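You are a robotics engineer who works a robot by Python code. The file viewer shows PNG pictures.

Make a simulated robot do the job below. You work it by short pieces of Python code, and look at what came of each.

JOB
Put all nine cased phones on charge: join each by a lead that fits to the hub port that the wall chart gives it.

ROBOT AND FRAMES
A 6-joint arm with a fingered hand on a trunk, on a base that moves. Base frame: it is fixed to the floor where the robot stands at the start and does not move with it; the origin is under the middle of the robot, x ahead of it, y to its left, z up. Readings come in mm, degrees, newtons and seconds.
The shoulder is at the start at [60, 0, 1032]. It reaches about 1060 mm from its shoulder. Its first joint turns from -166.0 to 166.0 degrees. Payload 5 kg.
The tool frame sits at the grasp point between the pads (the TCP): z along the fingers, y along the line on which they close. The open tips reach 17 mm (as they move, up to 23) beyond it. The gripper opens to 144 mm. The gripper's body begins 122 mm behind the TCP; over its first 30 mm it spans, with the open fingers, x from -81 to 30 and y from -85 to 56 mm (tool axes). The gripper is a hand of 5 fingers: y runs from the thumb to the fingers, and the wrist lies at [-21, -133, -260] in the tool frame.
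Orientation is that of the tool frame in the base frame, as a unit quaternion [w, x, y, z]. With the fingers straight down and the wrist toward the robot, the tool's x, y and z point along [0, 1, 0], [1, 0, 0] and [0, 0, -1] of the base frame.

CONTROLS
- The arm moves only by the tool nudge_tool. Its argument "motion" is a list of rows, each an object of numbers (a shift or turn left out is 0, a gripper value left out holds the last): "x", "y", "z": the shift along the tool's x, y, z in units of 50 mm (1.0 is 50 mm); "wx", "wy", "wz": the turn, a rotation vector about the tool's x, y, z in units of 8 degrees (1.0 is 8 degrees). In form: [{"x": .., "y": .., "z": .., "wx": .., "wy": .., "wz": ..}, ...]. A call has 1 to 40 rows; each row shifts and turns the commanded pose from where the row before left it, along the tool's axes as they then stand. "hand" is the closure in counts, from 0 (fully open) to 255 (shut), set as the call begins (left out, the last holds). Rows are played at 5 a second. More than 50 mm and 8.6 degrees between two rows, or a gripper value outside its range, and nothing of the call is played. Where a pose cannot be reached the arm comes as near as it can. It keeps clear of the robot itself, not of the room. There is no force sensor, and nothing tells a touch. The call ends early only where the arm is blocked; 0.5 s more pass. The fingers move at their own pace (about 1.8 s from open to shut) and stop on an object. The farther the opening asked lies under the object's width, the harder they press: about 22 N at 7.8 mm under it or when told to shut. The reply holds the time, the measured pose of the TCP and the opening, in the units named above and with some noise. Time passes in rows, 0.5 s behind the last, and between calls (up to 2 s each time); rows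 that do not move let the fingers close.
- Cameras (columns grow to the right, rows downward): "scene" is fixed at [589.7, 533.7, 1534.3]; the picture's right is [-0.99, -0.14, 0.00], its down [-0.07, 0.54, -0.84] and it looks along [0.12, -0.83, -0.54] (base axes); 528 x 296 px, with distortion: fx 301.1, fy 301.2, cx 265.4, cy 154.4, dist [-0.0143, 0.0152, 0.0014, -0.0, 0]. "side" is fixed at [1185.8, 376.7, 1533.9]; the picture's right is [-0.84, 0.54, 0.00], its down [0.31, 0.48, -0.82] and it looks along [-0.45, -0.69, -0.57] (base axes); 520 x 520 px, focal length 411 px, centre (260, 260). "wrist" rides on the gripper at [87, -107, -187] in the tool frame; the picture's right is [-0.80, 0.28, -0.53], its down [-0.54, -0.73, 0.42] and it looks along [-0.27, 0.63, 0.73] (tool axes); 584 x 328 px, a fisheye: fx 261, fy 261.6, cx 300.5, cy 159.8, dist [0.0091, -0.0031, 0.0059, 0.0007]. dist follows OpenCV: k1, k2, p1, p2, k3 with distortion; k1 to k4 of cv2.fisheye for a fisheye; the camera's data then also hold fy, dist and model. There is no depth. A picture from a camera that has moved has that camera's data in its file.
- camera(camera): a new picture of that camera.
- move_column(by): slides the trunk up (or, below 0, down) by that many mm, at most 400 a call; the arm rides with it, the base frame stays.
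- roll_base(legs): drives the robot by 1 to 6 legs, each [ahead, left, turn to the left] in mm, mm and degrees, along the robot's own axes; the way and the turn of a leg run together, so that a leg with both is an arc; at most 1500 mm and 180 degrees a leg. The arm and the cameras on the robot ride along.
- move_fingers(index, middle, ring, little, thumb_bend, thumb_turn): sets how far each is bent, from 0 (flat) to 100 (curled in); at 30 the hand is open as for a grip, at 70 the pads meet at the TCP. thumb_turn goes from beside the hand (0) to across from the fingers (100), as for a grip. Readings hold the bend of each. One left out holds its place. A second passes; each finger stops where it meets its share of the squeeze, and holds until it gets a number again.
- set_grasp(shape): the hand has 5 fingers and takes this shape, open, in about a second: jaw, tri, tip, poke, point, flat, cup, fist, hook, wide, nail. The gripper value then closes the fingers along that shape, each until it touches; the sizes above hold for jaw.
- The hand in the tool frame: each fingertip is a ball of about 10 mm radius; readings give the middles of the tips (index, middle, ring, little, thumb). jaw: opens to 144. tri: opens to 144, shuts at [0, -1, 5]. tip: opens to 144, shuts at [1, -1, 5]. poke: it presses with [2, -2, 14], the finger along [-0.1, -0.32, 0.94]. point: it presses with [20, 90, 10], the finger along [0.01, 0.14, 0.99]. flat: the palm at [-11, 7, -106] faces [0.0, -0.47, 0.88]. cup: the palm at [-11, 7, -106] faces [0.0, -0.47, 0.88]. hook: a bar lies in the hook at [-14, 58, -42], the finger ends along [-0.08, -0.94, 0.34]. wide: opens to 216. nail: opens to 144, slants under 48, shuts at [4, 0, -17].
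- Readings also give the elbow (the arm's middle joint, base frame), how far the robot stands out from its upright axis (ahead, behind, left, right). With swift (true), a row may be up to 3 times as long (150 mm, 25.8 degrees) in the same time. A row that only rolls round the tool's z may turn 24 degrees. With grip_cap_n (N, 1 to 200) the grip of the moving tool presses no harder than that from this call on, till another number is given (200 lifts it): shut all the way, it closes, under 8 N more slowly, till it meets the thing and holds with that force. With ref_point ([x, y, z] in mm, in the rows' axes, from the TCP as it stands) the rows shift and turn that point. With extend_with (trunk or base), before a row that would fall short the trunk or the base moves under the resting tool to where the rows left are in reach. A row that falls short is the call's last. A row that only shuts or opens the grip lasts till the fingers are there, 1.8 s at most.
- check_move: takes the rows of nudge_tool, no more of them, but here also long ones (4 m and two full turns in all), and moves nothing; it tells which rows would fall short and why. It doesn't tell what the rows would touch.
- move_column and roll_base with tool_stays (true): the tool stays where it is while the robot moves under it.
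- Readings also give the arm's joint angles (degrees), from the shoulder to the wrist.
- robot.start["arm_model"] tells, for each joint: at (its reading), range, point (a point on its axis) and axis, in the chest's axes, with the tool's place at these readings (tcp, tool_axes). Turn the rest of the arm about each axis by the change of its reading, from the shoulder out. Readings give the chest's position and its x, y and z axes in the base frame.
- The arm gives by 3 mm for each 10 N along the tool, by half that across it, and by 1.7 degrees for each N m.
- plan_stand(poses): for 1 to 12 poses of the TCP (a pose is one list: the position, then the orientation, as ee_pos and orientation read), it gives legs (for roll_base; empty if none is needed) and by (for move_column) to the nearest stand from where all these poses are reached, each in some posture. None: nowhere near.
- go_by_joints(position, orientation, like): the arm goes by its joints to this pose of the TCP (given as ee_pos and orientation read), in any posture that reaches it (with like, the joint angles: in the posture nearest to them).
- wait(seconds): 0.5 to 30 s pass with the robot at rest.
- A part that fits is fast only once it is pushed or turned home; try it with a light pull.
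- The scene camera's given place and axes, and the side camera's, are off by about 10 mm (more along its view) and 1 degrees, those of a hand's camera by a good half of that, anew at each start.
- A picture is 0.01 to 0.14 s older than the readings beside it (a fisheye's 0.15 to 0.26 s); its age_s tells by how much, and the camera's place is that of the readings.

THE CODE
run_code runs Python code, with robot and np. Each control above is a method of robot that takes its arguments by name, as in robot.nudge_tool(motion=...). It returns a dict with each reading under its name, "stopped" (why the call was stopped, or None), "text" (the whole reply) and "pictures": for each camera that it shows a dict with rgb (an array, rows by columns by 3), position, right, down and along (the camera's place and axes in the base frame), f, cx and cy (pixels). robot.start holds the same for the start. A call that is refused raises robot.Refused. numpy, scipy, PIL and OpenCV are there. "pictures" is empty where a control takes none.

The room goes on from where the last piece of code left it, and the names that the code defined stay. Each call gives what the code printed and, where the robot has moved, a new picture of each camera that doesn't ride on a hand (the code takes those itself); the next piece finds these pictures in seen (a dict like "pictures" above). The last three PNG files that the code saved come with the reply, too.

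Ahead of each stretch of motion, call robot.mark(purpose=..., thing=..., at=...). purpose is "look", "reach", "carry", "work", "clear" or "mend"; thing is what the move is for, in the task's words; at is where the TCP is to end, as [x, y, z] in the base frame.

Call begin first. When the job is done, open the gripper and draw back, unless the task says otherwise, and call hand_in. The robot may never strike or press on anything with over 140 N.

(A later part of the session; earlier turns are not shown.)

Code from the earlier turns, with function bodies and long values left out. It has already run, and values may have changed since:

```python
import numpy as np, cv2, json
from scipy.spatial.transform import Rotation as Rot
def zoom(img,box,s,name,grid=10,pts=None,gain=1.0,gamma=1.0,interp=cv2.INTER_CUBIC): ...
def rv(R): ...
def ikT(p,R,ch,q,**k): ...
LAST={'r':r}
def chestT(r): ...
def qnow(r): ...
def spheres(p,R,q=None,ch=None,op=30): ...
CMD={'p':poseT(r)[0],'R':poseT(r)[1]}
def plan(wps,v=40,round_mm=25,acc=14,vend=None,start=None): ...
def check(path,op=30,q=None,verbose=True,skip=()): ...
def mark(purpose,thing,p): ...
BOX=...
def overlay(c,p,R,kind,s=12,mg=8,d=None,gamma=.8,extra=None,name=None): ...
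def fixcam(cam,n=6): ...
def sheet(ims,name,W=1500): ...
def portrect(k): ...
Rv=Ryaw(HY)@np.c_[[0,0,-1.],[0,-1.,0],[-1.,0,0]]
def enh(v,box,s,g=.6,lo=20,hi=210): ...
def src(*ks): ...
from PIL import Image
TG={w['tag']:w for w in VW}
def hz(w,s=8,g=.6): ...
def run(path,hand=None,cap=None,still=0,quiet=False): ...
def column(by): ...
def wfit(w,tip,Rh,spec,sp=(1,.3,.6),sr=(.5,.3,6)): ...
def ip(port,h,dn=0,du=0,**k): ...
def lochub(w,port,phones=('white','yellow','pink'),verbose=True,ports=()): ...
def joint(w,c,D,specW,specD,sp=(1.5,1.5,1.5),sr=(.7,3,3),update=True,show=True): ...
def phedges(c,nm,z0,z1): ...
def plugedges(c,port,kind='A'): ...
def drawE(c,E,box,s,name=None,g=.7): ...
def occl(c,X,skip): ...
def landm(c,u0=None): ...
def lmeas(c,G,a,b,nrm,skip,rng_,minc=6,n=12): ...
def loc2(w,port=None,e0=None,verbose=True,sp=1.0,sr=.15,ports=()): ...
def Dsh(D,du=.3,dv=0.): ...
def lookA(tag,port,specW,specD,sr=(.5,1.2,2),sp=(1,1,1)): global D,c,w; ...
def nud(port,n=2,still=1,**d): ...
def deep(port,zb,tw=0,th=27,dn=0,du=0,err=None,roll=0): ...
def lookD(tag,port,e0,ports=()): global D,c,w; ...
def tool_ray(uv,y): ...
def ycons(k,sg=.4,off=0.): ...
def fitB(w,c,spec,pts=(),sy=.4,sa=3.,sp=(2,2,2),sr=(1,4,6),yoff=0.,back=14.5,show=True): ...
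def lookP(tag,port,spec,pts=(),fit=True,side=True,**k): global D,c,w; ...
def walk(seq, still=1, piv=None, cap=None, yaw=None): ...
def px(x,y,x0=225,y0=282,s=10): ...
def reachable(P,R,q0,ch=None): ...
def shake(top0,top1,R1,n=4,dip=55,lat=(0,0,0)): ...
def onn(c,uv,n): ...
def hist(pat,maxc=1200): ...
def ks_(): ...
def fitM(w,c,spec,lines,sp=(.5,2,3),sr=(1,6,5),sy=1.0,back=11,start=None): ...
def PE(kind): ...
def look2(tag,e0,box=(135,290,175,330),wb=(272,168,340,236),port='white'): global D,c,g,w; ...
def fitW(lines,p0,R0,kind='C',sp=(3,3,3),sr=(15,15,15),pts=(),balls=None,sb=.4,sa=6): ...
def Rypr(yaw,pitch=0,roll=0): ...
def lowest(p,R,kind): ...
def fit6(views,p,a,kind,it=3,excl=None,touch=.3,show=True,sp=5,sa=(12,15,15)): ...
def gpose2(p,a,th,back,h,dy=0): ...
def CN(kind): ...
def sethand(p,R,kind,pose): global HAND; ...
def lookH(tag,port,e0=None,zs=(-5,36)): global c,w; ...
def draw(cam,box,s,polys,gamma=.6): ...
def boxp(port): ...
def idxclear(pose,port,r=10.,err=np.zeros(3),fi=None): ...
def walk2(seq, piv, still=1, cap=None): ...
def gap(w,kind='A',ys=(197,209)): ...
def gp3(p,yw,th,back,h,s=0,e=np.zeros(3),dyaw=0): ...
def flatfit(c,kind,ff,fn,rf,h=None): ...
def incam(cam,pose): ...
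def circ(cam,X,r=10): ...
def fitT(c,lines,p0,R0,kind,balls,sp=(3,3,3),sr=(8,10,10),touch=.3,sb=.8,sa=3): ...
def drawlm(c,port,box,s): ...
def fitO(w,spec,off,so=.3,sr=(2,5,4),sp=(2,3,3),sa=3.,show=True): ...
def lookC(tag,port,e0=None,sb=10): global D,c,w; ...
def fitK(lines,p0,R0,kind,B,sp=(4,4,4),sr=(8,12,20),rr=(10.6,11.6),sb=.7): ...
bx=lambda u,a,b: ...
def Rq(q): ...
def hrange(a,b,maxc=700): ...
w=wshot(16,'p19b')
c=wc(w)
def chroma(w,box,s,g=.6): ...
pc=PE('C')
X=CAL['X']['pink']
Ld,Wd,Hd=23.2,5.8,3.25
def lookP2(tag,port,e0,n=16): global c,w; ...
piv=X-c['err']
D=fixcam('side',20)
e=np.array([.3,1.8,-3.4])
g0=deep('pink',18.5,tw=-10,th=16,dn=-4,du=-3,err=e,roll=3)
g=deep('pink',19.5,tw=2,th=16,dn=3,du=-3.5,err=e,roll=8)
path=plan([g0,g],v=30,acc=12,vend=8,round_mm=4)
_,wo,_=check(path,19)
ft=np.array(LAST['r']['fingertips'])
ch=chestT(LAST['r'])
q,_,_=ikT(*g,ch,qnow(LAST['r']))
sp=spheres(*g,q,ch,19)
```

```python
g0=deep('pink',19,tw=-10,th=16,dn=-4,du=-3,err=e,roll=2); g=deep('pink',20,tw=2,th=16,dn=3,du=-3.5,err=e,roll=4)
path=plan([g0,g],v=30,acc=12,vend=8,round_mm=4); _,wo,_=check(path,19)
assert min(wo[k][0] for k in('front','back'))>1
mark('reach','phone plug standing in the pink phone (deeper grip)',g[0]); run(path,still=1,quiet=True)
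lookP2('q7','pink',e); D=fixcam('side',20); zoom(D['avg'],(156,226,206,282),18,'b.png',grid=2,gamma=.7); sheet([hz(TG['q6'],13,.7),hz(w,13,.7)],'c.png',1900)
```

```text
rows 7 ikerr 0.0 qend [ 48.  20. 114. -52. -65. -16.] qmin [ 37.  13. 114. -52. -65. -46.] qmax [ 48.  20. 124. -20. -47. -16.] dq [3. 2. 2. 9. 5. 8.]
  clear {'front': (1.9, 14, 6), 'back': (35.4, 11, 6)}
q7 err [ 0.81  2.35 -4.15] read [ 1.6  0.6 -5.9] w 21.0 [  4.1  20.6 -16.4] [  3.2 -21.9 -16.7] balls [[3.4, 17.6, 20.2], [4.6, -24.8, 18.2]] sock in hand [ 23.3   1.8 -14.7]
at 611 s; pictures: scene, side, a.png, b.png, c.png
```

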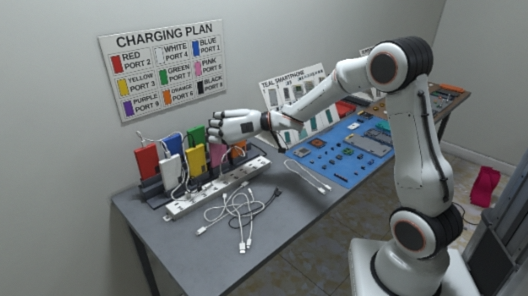

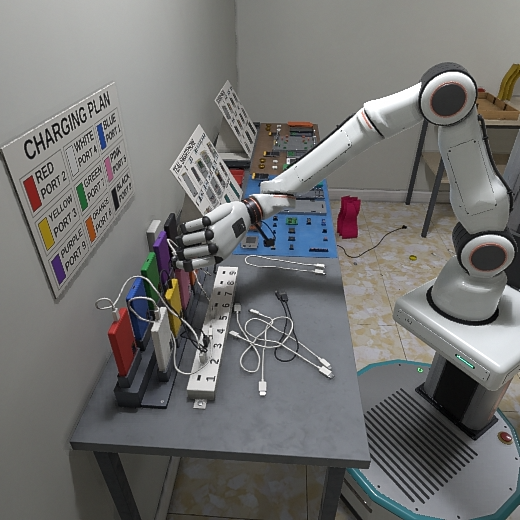

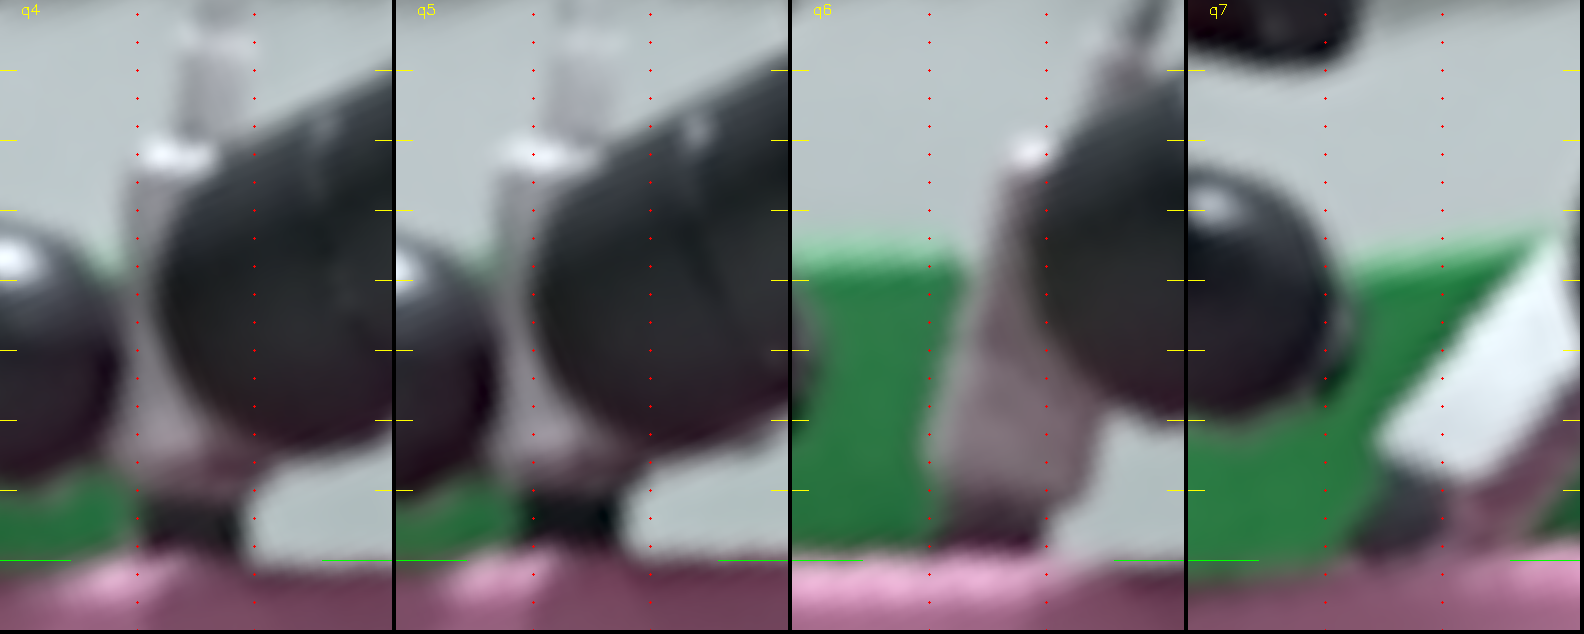

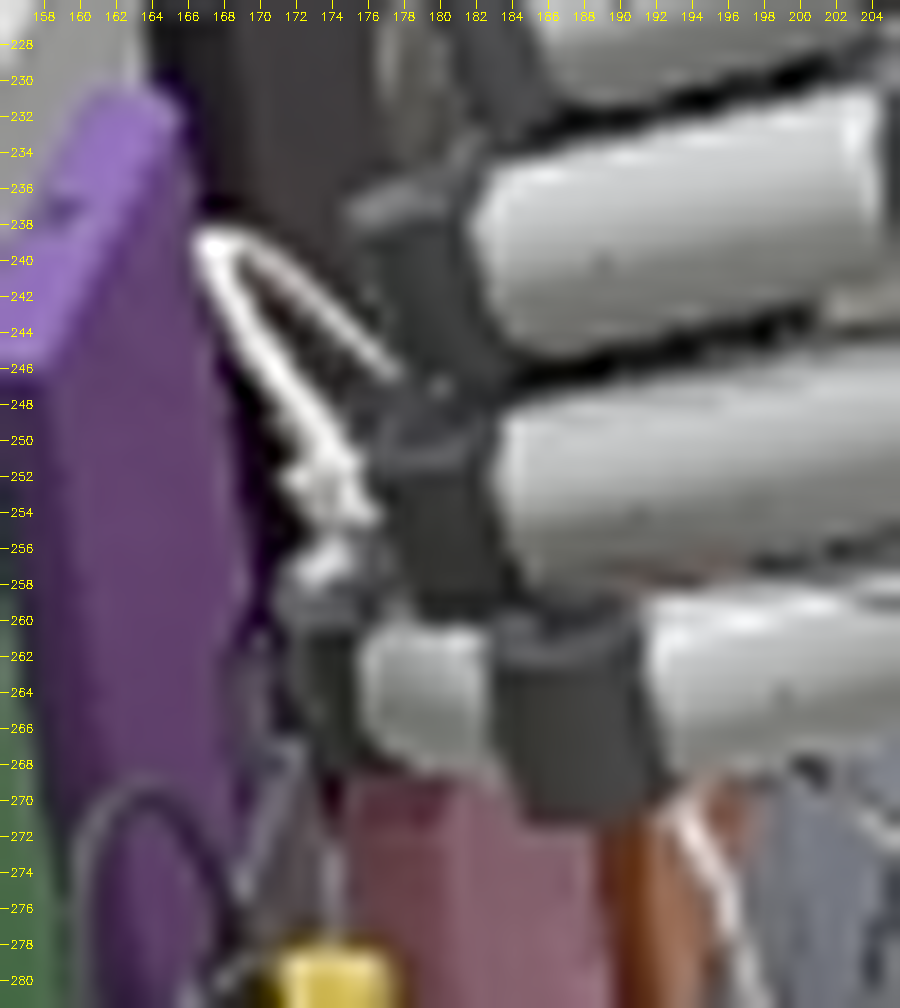

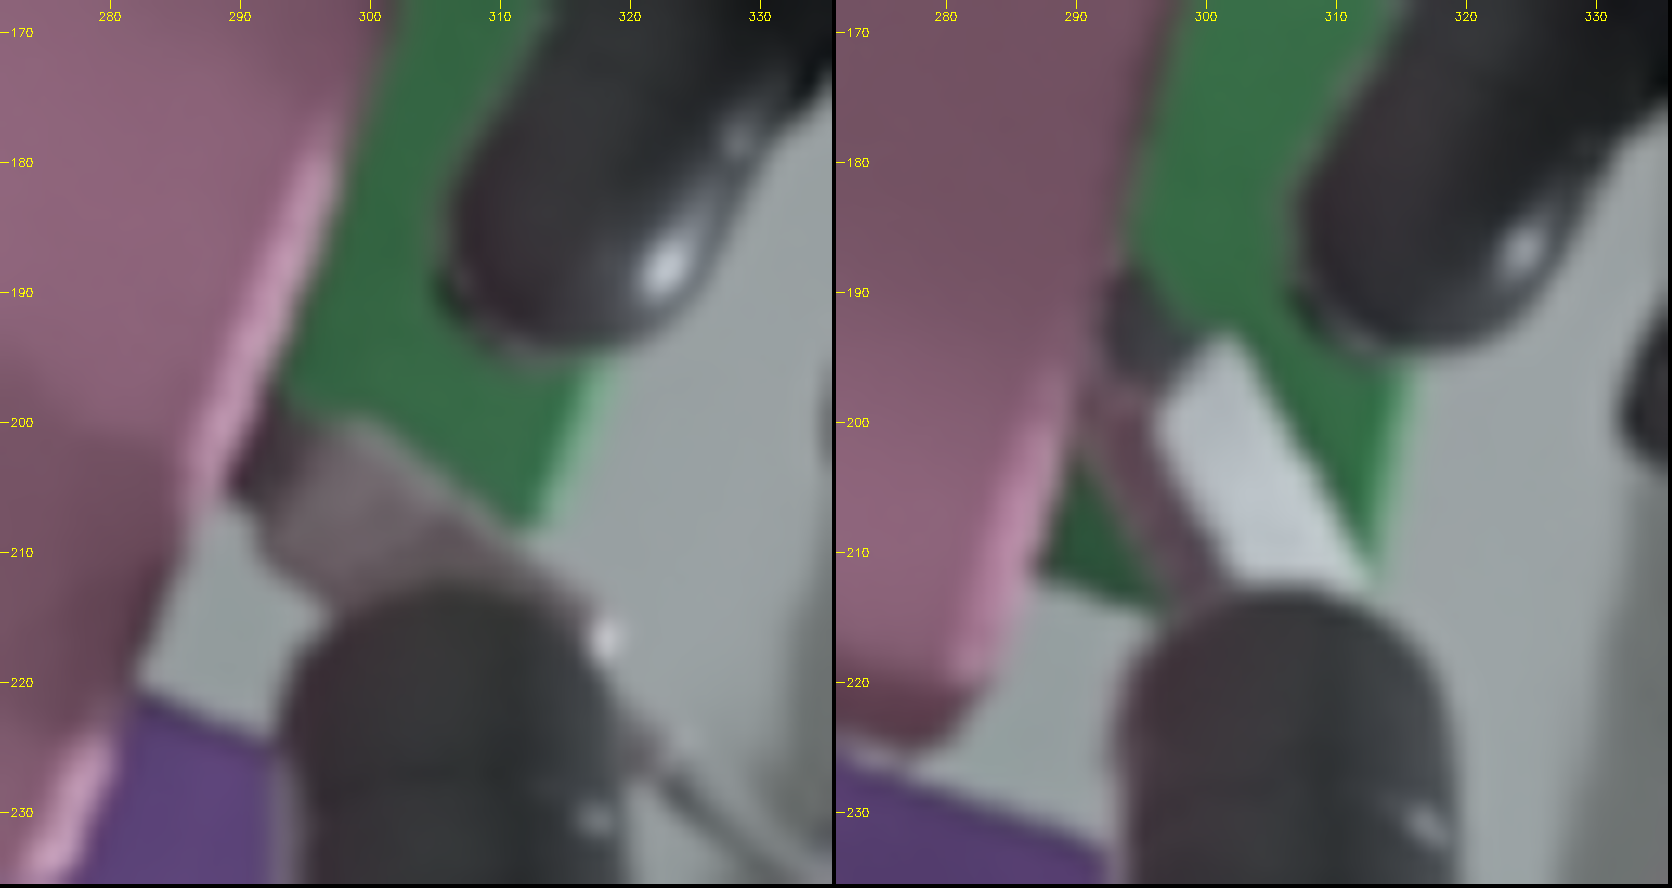

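```python
P_,Rr=c['pose']; ft=np.array(LAST['r']['fingertips']); B=ft[[0,4]]@Rr.T+P_; Ds=dict(D); Ds['cx']=D['cx']+.05
R0=Rot.from_rotvec(np.radians([35,22,0])).as_matrix()@Rv; p0=X+[0,0,1]-R0[:,0]*6.5
L=[(c,*pc['far'],(302.3,193.3),.3),(c,*pc['far'],(312.3,211),.3),(c,*pc['near'],(290.7,201.5),.4),(c,*pc['near'],(296.5,213.5),.4),(c,(-Ld,Wd-.6,Hd-.6),(0,Wd-.6,Hd-.6),(296,201),.4),(c,(-Ld,Wd-.6,Hd-.6),(0,Wd-.6,Hd-.6),(302,211.5),.4),
   (c,*pc['sf'],(300.5,194),.4),(c,*pc['sf'],(296.5,198),.4),(c,*pc['mfar'],(295.5,189),.5),(c,*pc['mfar'],(298.5,193),.6),(Ds,*pc['ax'],(173.8,250.3),.4),(Ds,*pc['ax'],(172,247.3),.8),(Ds,(-Ld,-3,0),(-Ld,3,0),(174.2,253),.8)]
p_,R_=fitW(L,p0,R0,'C',sp=(2,3,3),sr=(20,20,25))
print('tip',(p_+6.5*R_[:,0]-X).round(1),'rot',np.degrees(rv(R_@Rv.T)).round(1),'balls',((B-p_)@R_).round(1).tolist(),'pinch',(p_-14*R_[:,0]-X).round(1)); print(R_.round(2))
print('corners',(np.array([[6.5,-4,0],[6.5,4,0],[0,5.5,-3],[0,5.5,3],[0,-5.5,-3]])@R_.T+p_-X).round(1).tolist())
sheet([overlay(c,p_,R_,'C',s=12,mg=7,extra=[portrect('pink')]),overlay(Ds,p_,R_,'C',s=22,mg=9,extra=[portrect('pink'),circ(D,B[0]),circ(D,B[1])])],'a.png',1900)
S=fixcam('scene',20); sheet([enh(S,(185,95,275,185),10,g=.7,lo=10,hi=215),np.rot90(enh(w,(160,100,440,328),3.2,g=.7),1).copy()],'b.png',1900)
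```

```text
v [ -1.7  -0.3  -1.6 -11.   11.7   7.4] sd [1.3 0.8 0.3 2.  2.1 2.6] res [ 0.7  0.9  0.  -2.8  0.8  0.6 -0.6  0.4 -1.2  0.1  0.3 -0.1  1.7]
tip [-3.1 -1.6 -0.6] rot [22.7 35.2  1.4] balls [[-5.8, -26.0, 3.7], [-20.1, 13.9, 7.3]] pinch [ 8.5 -8.9 14.7]
[[-0.56 -0.1  -0.82]
 [ 0.35 -0.93 -0.13]
 [-0.75 -0.37  0.56]]
corners [[-2.7, 2.1, 0.9], [-3.5, -5.3, -2.1], [2.5, -8.6, 0.6], [-2.5, -9.4, 3.9], [3.6, 1.6, 4.6]]
at 611 s; pictures: a.png, b.png
```

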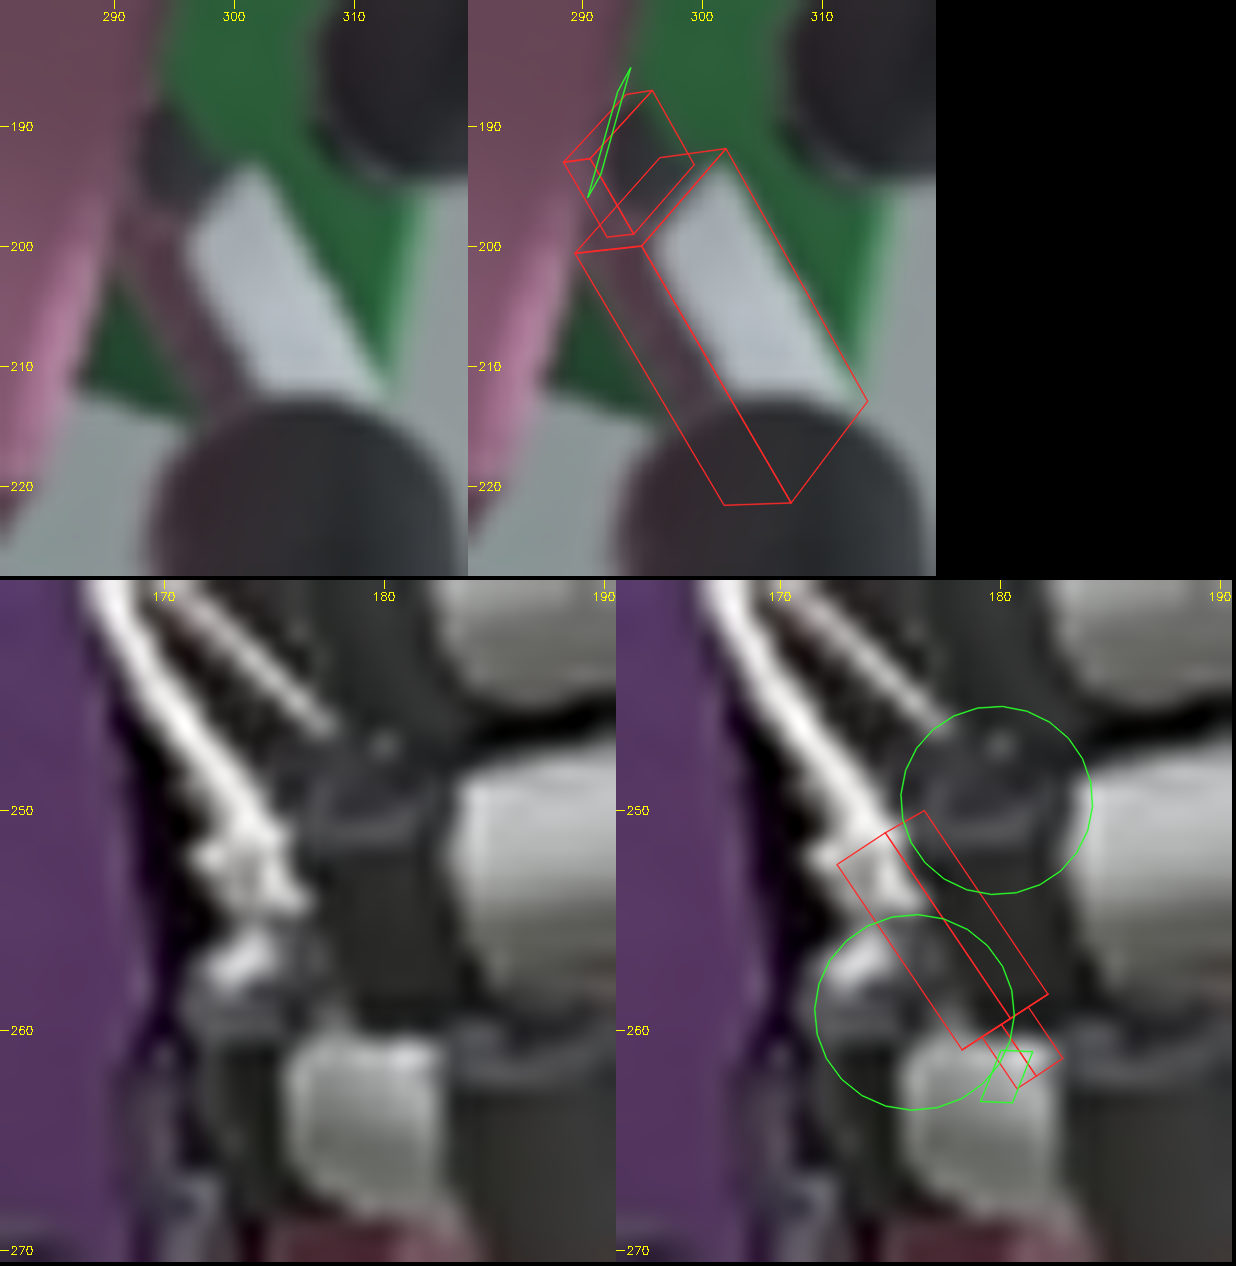

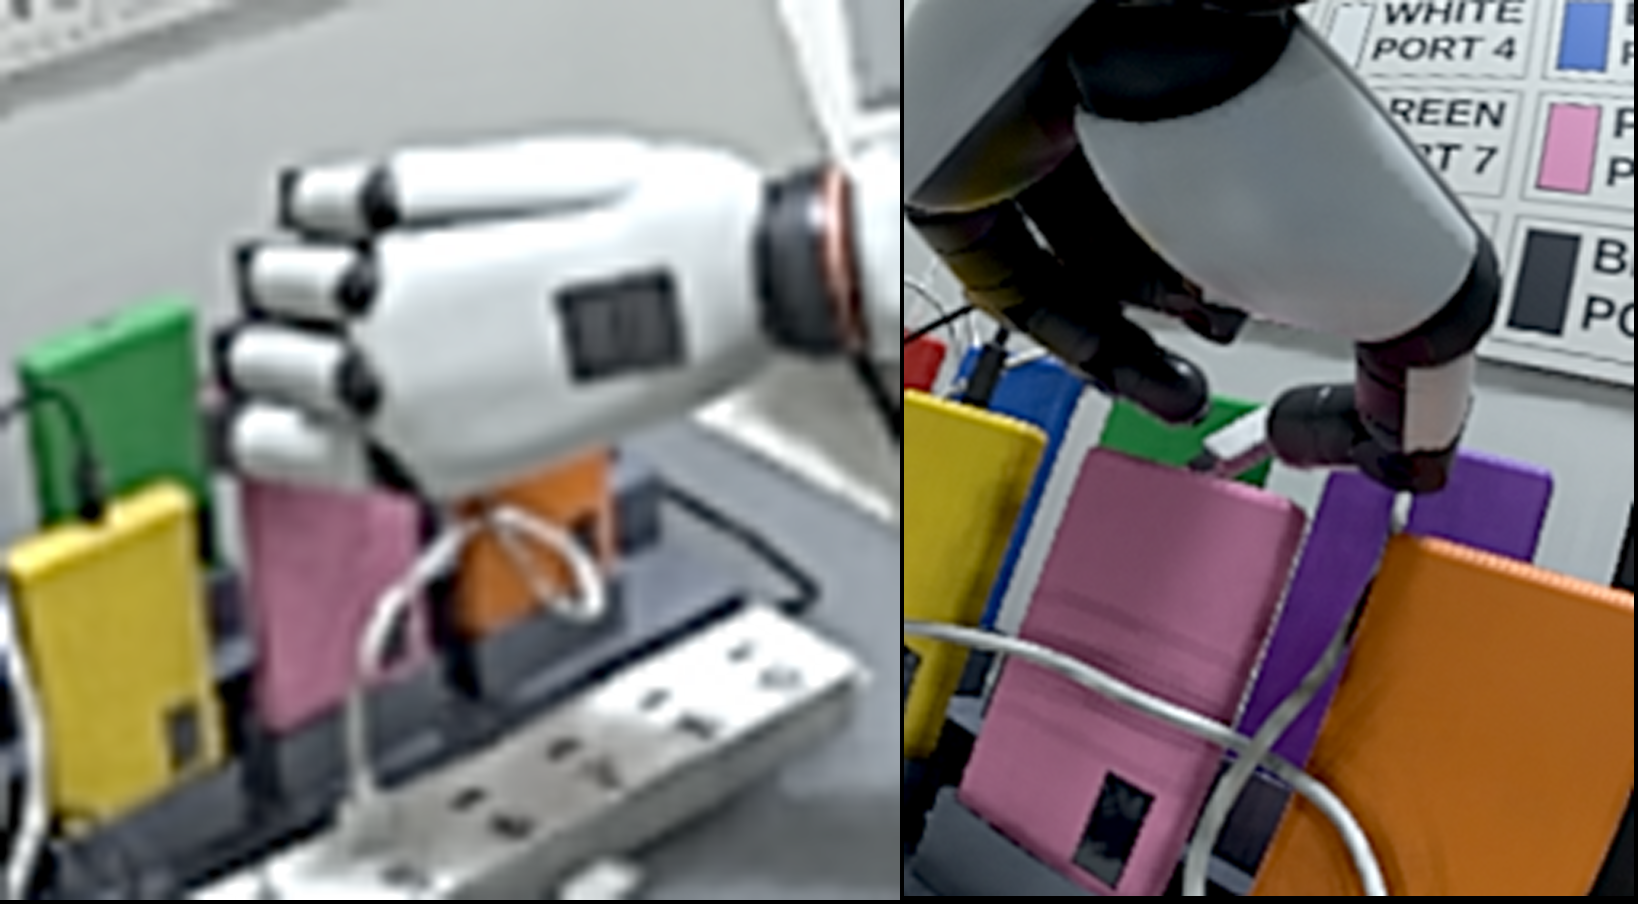

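```python
e=np.array([.7,2.2,-4.0]); c7=c; p7,R7=p_.copy(),R_.copy()
g0=deep('pink',19,tw=-3,th=17,dn=5,du=-8,err=e,roll=2); g=deep('pink',16.8,tw=-12,th=20,dn=10.5,du=-10,err=e,roll=0)
path=plan([g0,g],v=20,acc=10,vend=8,round_mm=3); _,wo,_=check(path,19)
for p,R in path: Bb=ft[[0,4]]@R.T+p+e; print((Bb-X).round(1).tolist(),((Bb-p_)@R_).round(1).tolist())
assert min(wo[k][0] for k in('front','back'))>-1.5
mark('mend','phone plug leaning in the pink phone\'s socket',g[0]); run(path,still=1,quiet=True)
lookP2('q8','pink',e); D=fixcam('side',20); Ds=dict(D); Ds['cx']=D['cx']+.05; P_,Rr=c['pose']; B=np.array(LAST['r']['fingertips'])[[0,4]]@Rr.T+P_
sheet([overlay(c,p_,R_,'C',s=12,mg=12,extra=[portrect('pink')]),overlay(Ds,p_,R_,'C',s=18,mg=12,extra=[portrect('pink'),circ(D,B[0]),circ(D,B[1])])],'b.png',1900)
```

```text
rows 6 ikerr 0.0 qend [ 42.  15. 117. -44. -43. -27.] qmin [ 42.  15. 114. -51. -63. -27.] qmax [ 48.  19. 117. -44. -43. -17.] dq [1. 1. 1. 2. 5. 3.]
  clear {'front': (2.3, 14, 0), 'back': (23.9, 0, 5)}
[[4.2, 16.1, 19.9], [4.3, -26.4, 18.3]] [[-6.6, -24.6, 3.1], [-20.6, 15.3, 7.7]]
[[6.2, 13.2, 19.2], [4.1, -29.2, 18.5]] [[-8.3, -21.9, 1.5], [-21.6, 17.9, 8.4]]
[[8.8, 12.0, 18.4], [4.6, -30.3, 18.2]] [[-9.5, -20.7, -1.0], [-22.0, 19.0, 8.0]]
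[[11.6, 11.2, 17.4], [5.3, -30.9, 17.7]] [[-10.7, -19.8, -3.7], [-22.2, 19.6, 7.2]]
[[14.2, 10.4, 16.5], [5.9, -31.3, 17.3]] [[-11.8, -19.1, -6.2], [-22.4, 20.1, 6.5]]
[[15.3, 10.0, 16.1], [6.2, -31.5, 17.1]] [[-12.2, -18.7, -7.3], [-22.5, 20.3, 6.2]]
q8 err [ 1.81  2.43 -4.59] read [ 0.4  2.6 -5.7] w 20.7 [  4.1  20.6 -16.4] [  3.2 -21.9 -16.7] balls [[16.2, 10.1, 15.7], [7.5, -31.5, 16.6]] sock in hand [ 23.6   7.3 -23.8]
at 613 s; pictures: scene, side, a.png, b.png
```

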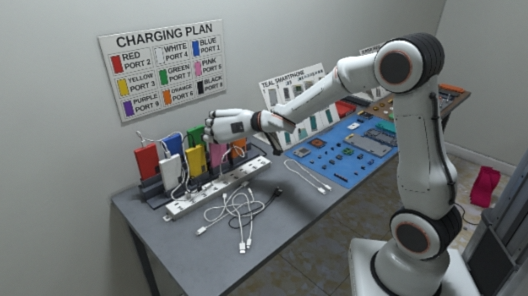

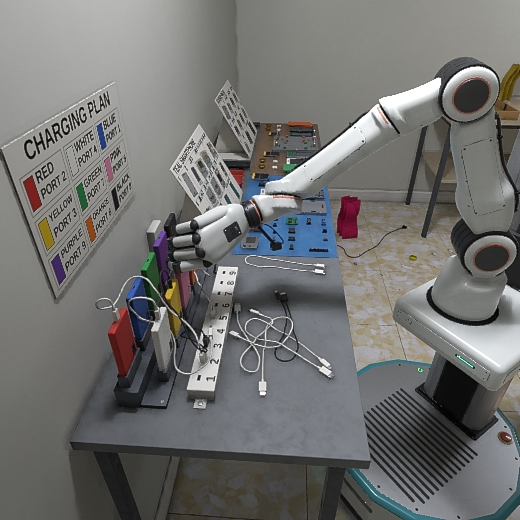

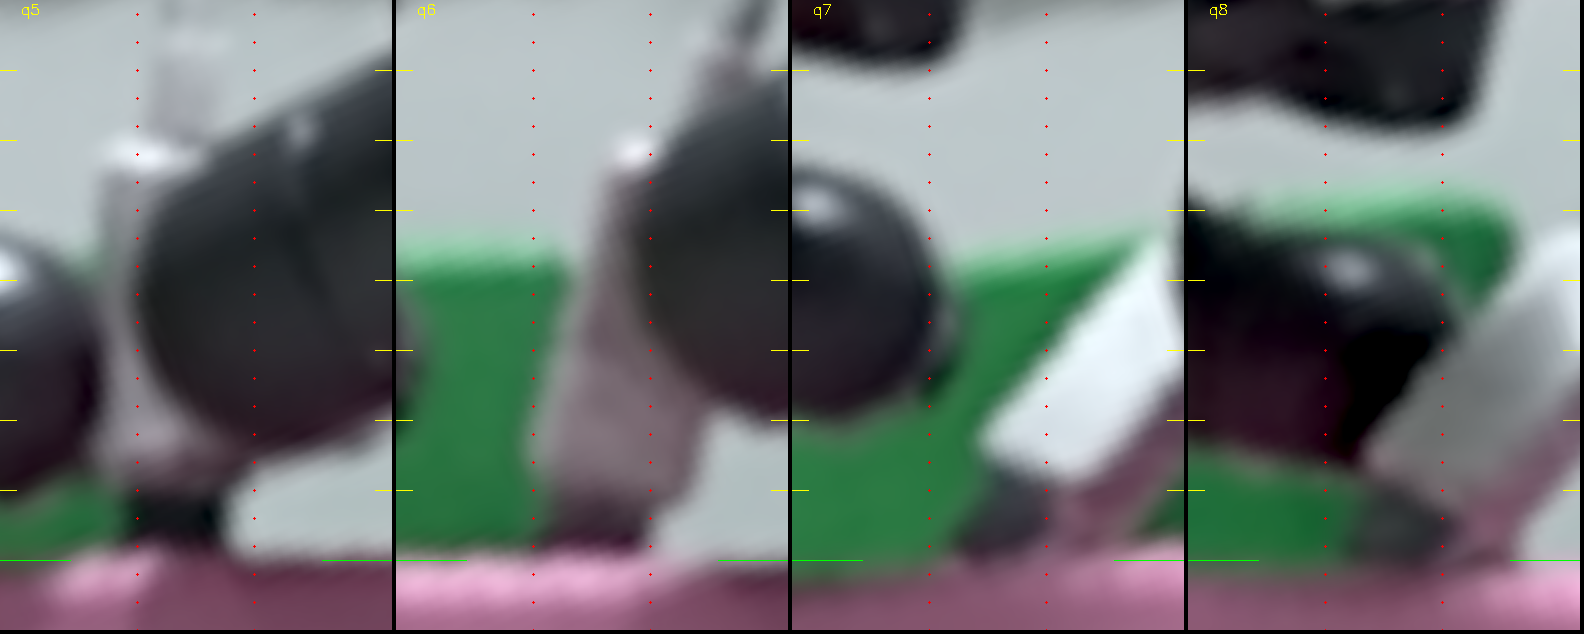

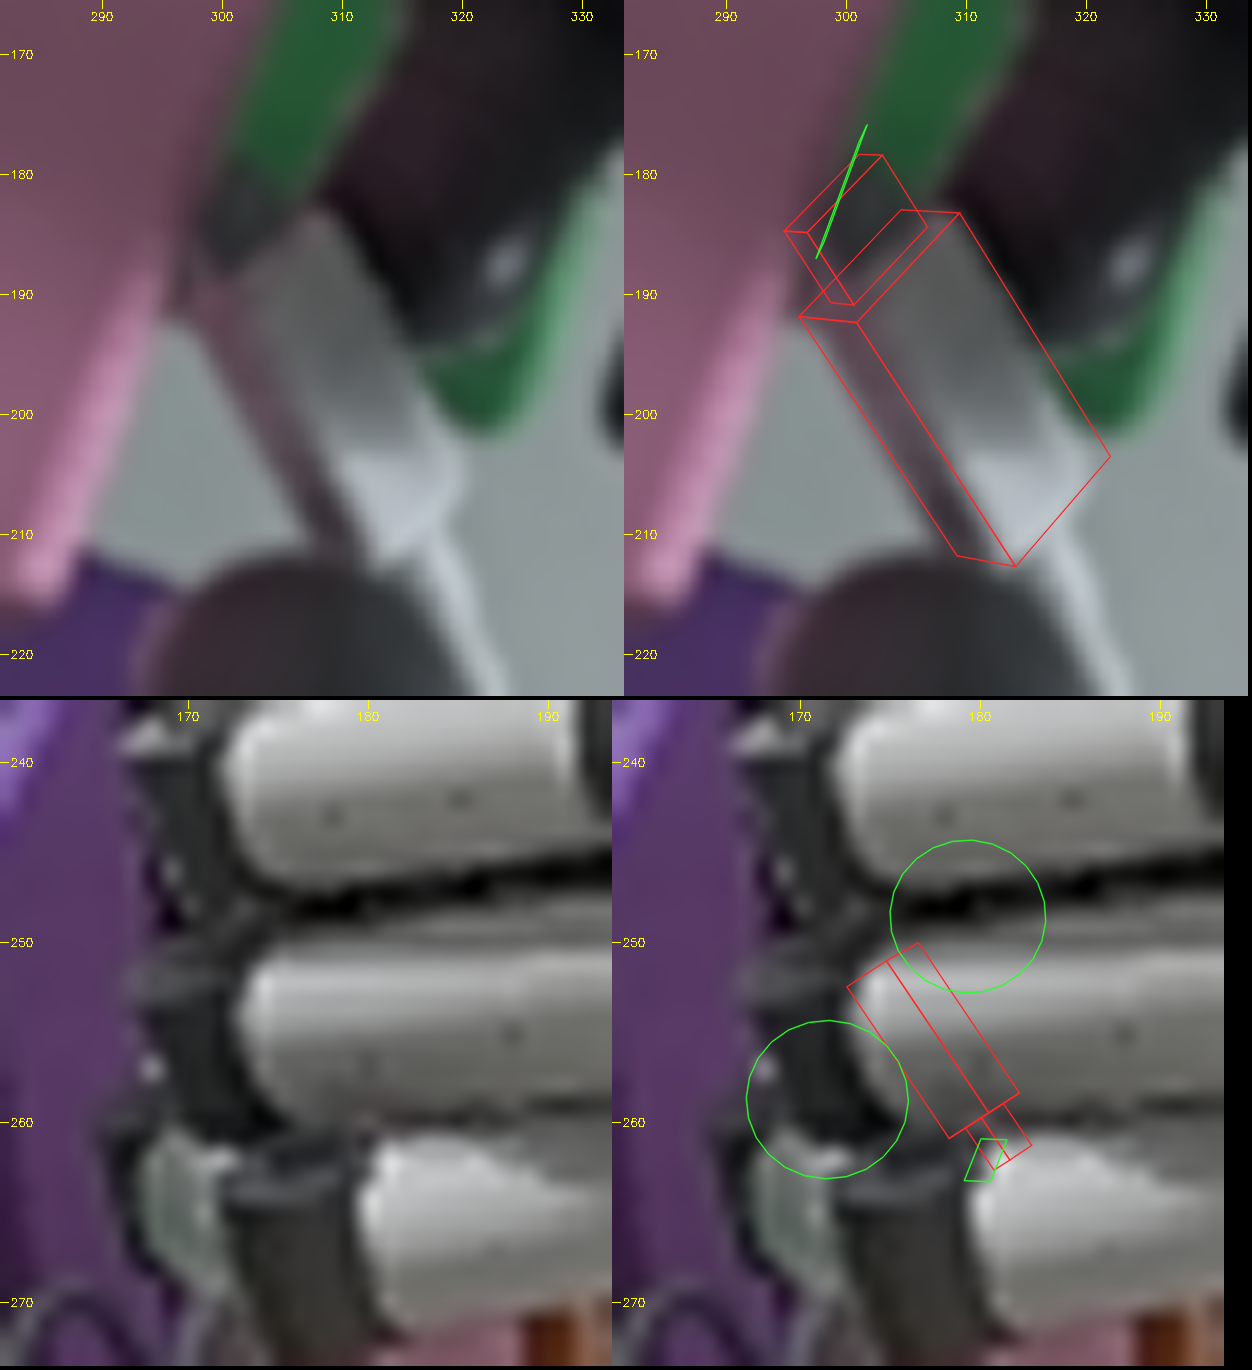

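```python
c8=c
L8=[(c8,*pc['far'],(309.3,184),.3),(c8,*pc['far'],(318.5,200.5),.3),(c8,*pc['near'],(297.5,193),.3),(c8,*pc['near'],(306.5,210),.3),(c8,(-Ld,Wd-.6,Hd-.6),(0,Wd-.6,Hd-.6),(302.5,192),.5),(c8,(-Ld,Wd-.6,Hd-.6),(0,Wd-.6,Hd-.6),(311,208),.5),
    (c8,*pc['sf'],(307,183),.5),(c8,*pc['sf'],(302,188),.5),(c8,*pc['fr'],(319.3,207.5),.5),(c8,*pc['mfar'],(303,179.5),.6),(c8,*pc['ax'],(319.5,219),1.)]
p_,R_=fitW(L+L8,p7,R7,'C',sp=(2,3,3),sr=(20,20,25))
print('tip',(p_+6.5*R_[:,0]-X).round(1),'rot',np.degrees(rv(R_@Rv.T)).round(1),'balls',((B-p_)@R_).round(1).tolist(),'pinch',(p_-14*R_[:,0]-X).round(1)); print(R_.round(2))
print('corners',(np.array([[6.5,-4,0],[6.5,4,0],[0,5.5,-3],[0,5.5,3],[0,-5.5,-3]])@R_.T+p_-X).round(1).tolist())
sheet([overlay(c7,p_,R_,'C',s=12,mg=7,extra=[portrect('pink')]),overlay(c8,p_,R_,'C',s=12,mg=7,extra=[portrect('pink')])],'a.png',1900)
ch=chestT(LAST['r'])
for tw,roll,zb,dn,du in [(-12,0,16.8,10.5,-10),(-6,3,15.5,9,-8.5),(-8,6,16,9,-8.5),(-10,8,16,9,-8.5),(-4,8,16,9,-8.5),(-14,10,16,9,-8.5)]:
    g=deep('pink',zb,tw=tw,th=20,dn=dn,du=du,err=np.zeros(3),roll=roll); Bb=np.array([[5,13.5,-16],[3.5,-16.5,-17.5]])@g[1].T+g[0]; sp=spheres(*g,None,None,10)
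    print(tw,roll,((Bb-p_)@R_).round(1).tolist(),(sp[[11,12,13],:3]-X).round(0).tolist())
```

```text
v [-0.4  0.3 -0.4  1.6 -0.  -4.9] sd [0.7 0.4 0.2 1.2 1.3 1.8] res [ 0.9  3.2 -0.4 -2.  -0.1  0.7 -2.1 -1.8 -1.5  0.1  2.   1.   1.7  0.2  0.2 -0.2 -3.   1.9  0.6  2.9  2.7 -1.3 -0.5 -1.2]
tip [-3.3 -0.9 -0.9] rot [25.8 34.1 -2.8] balls [[-11.4, -19.9, -7.8], [-25.0, 18.9, 3.1]] pinch [ 7.6 -9.5 14.1]
[[-0.53 -0.18 -0.83]
 [ 0.42 -0.9  -0.08]
 [-0.73 -0.39  0.55]]
corners [[-2.6, 2.7, 0.6], [-4.0, -4.5, -2.5], [1.6, -8.4, 0.0], [-3.3, -8.8, 3.4], [3.6, 1.6, 4.3]]
-12 0 [[-12.7, -12.9, -5.6], [-22.6, 13.9, 3.7]] [[6.0, -25.0, 17.0], [-1.0, -37.0, 16.0], [-8.0, -48.0, 15.0]]
-6 3 [[-10.0, -13.8, -3.7], [-20.6, 13.7, 2.3]] [[7.0, -24.0, 15.0], [0.0, -36.0, 13.0], [-6.0, -48.0, 12.0]]
-8 6 [[-11.1, -14.4, -3.4], [-20.0, 13.8, 2.5]] [[6.0, -24.0, 15.0], [-1.0, -36.0, 12.0], [-7.0, -47.0, 10.0]]
-10 8 [[-11.8, -14.5, -3.5], [-19.2, 13.9, 2.7]] [[5.0, -24.0, 14.0], [-1.0, -35.0, 11.0], [-8.0, -46.0, 9.0]]
-4 8 [[-10.9, -14.5, -2.4], [-20.2, 13.9, 1.3]] [[7.0, -24.0, 14.0], [1.0, -36.0, 11.0], [-4.0, -48.0, 9.0]]
-14 10 [[-12.7, -14.7, -4.0], [-18.0, 14.0, 3.2]] [[4.0, -24.0, 14.0], [-3.0, -34.0, 10.0], [-11.0, -45.0, 7.0]]
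at 613 s; pictures: a.png
```

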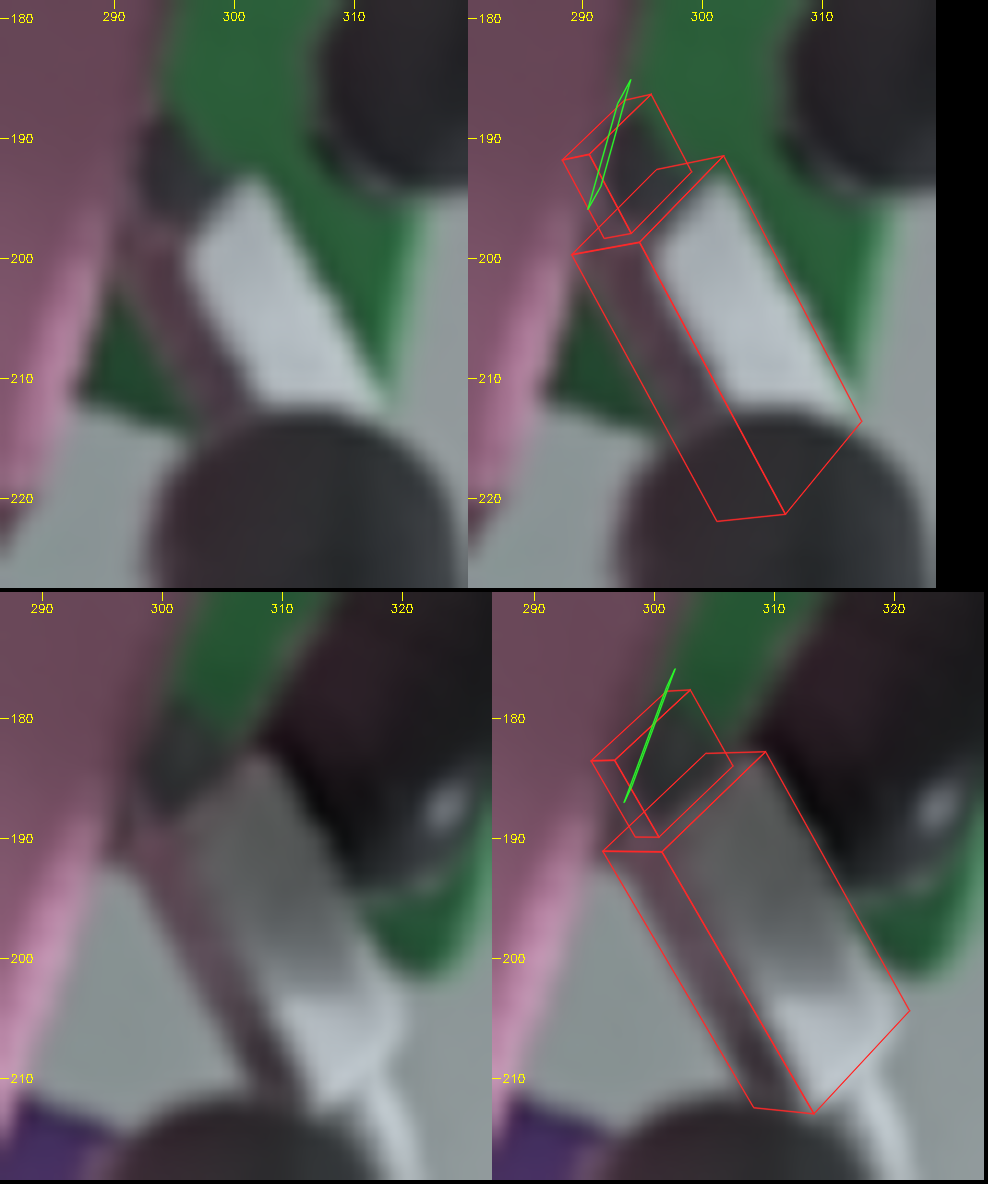

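```python
e=np.array([1.3,2.3,-4.4])
g=deep('pink',15.8,tw=-6,th=24,dn=10.2,du=-8.2,err=e,roll=5); path=plan([g],v=20,acc=12,vend=8); _,wo,_=check(path,19)
run(path,quiet=True); run([],hand=255,cap=4,still=4,quiet=True)
lookP2('q9','pink',e); D=fixcam('side',20); Ds=dict(D); Ds['cx']=D['cx']+.05; P_,Rr=c['pose']; B=np.array(LAST['r']['fingertips'])[[0,4]]@Rr.T+P_
sheet([overlay(c,p_,R_,'C',s=12,mg=12,extra=[portrect('pink')]),overlay(Ds,p_,R_,'C',s=18,mg=12,extra=[portrect('pink'),circ(D,B[0]),circ(D,B[1])])],'b.png',1900)
```

```text
rows 4 ikerr 0.0 qend [ 46.  17. 113. -56. -52.  -9.] qmin [ 43.  15. 113. -56. -52. -23.] qmax [ 46.  17. 116. -47. -45.  -9.] dq [1. 1. 1. 4. 3. 6.]
  clear {'front': (-0.6, 14, 3), 'back': (24.5, 0, 0)}
q9 err [ 1.47  2.18 -4.56] read [ 0.3  1.  -6.5] w 11.2 [  4.5  16.  -16. ] [  2.5 -17.4 -17.9] balls [[12.6, 7.4, 15.9], [8.2, -25.8, 15.6]] sock in hand [ 23.1   5.9 -20.4]
at 615 s; pictures: scene, side, a.png, b.png
```

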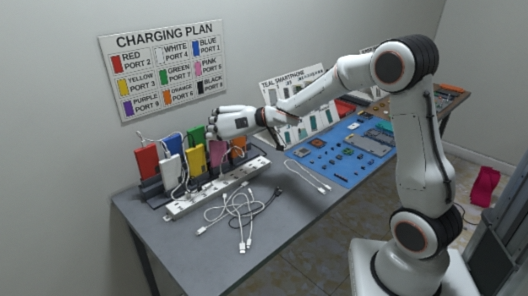

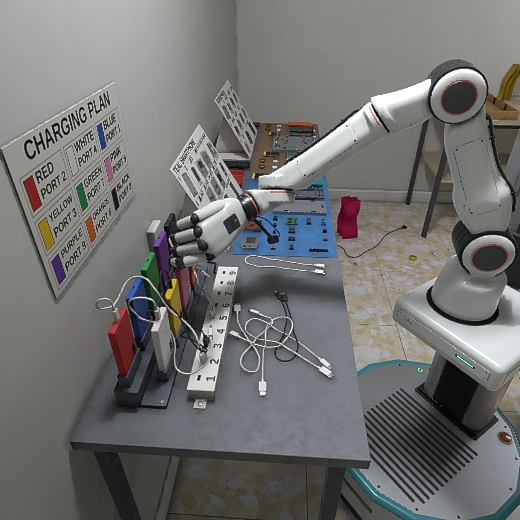

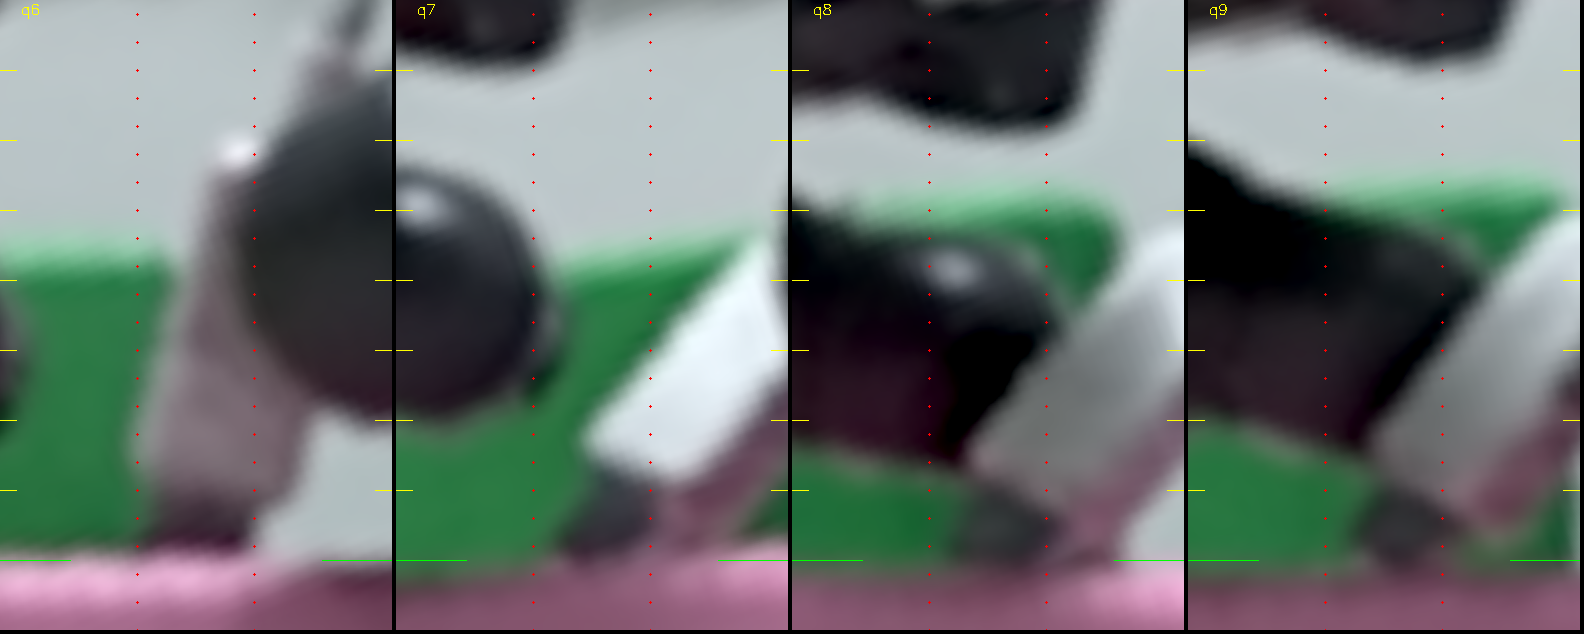

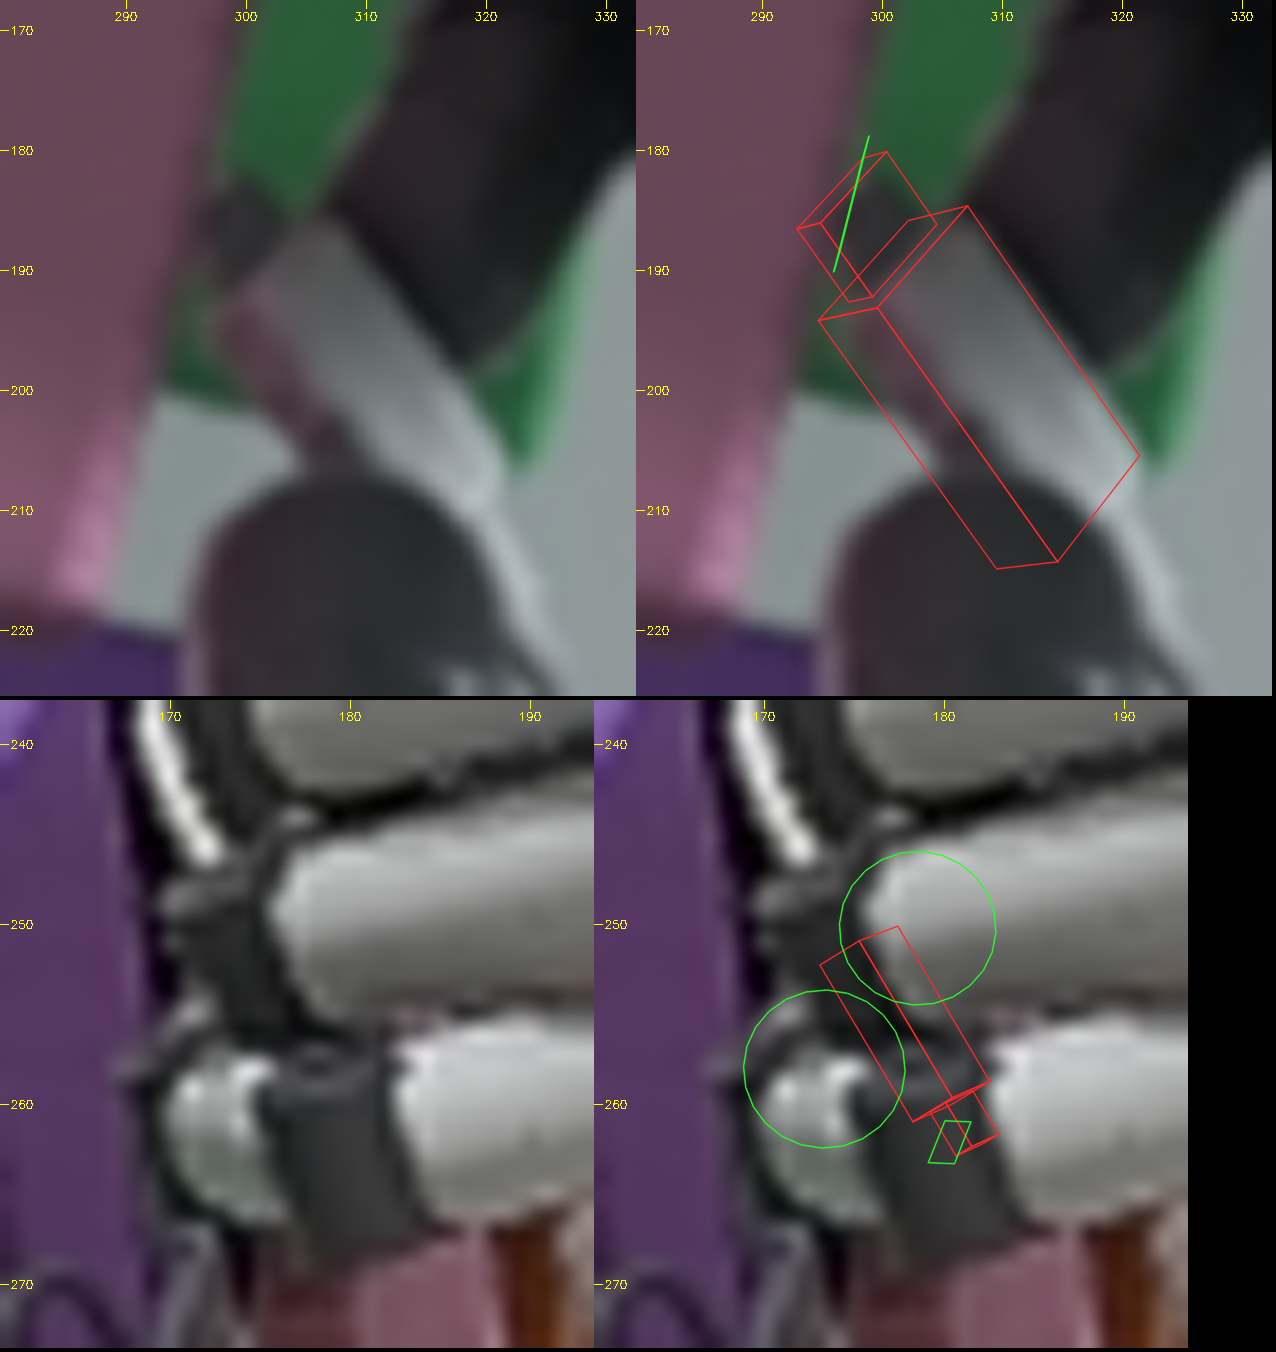

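```python
a0=np.array([10.2,-8.2,15.8]); piv0=np.array([-.3,-.3,-.3]); v0=a0-piv0; L0=np.linalg.norm(v0); print(L0)
path=[]
for f in [.08,.22,.4,.58,.75,.9,1.]:
    d=v0/L0*(1-f)+np.array([0,0,1.])*f; d/=np.linalg.norm(d); a=piv0+d*(L0-min(1,f*4)*.9-f*1.2)
    ee=e*(1-f)+np.array([0,1.8,-4.])*f
    path.append(deep('pink',a[2],tw=-6+8*f,th=24-9*f,dn=a[0],du=a[1],err=ee,roll=5*(1-f)))
_,wo,_=check(path,11)
run(path,still=1,cap=3,quiet=True)
lookP2('q10','pink',[0,1.8,-3.5]); D=fixcam('side',20); Ds=dict(D); Ds['cx']=D['cx']+.05; P_,Rr=c['pose']; B=np.array(LAST['r']['fingertips'])[[0,4]]@Rr.T+P_
pu=X+[0,0,5.]
sheet([overlay(c,pu,Rv,'C',s=12,mg=12,extra=[portrect('pink')]),overlay(Ds,pu,Rv,'C',s=18,mg=12,extra=[portrect('pink'),circ(D,B[0]),circ(D,B[1])])],'b.png',1900)
```

```text
20.78148214156055
rows 7 ikerr 0.0 qend [ 47.  18. 115. -52. -62. -20.] qmin [ 46.  17. 113. -55. -62. -20.] qmax [ 47.  18. 115. -52. -52. -10.] dq [0. 0. 0. 1. 2. 2.]
  clear {'front': (0.2, 14, 0), 'back': (28.3, 0, 0)}
q10 err [ 1.19  2.08 -4.15] read [-0.6  2.4 -5.3] w 10.3 [  3.7  13.7 -15.9] [  2.5 -17.4 -17.9] balls [[1.5, 13.7, 18.1], [0.8, -17.4, 19.6]] sock in hand [ 21.6  -0.1 -12.9]
at 617 s; pictures: scene, side, a.png, b.png
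```

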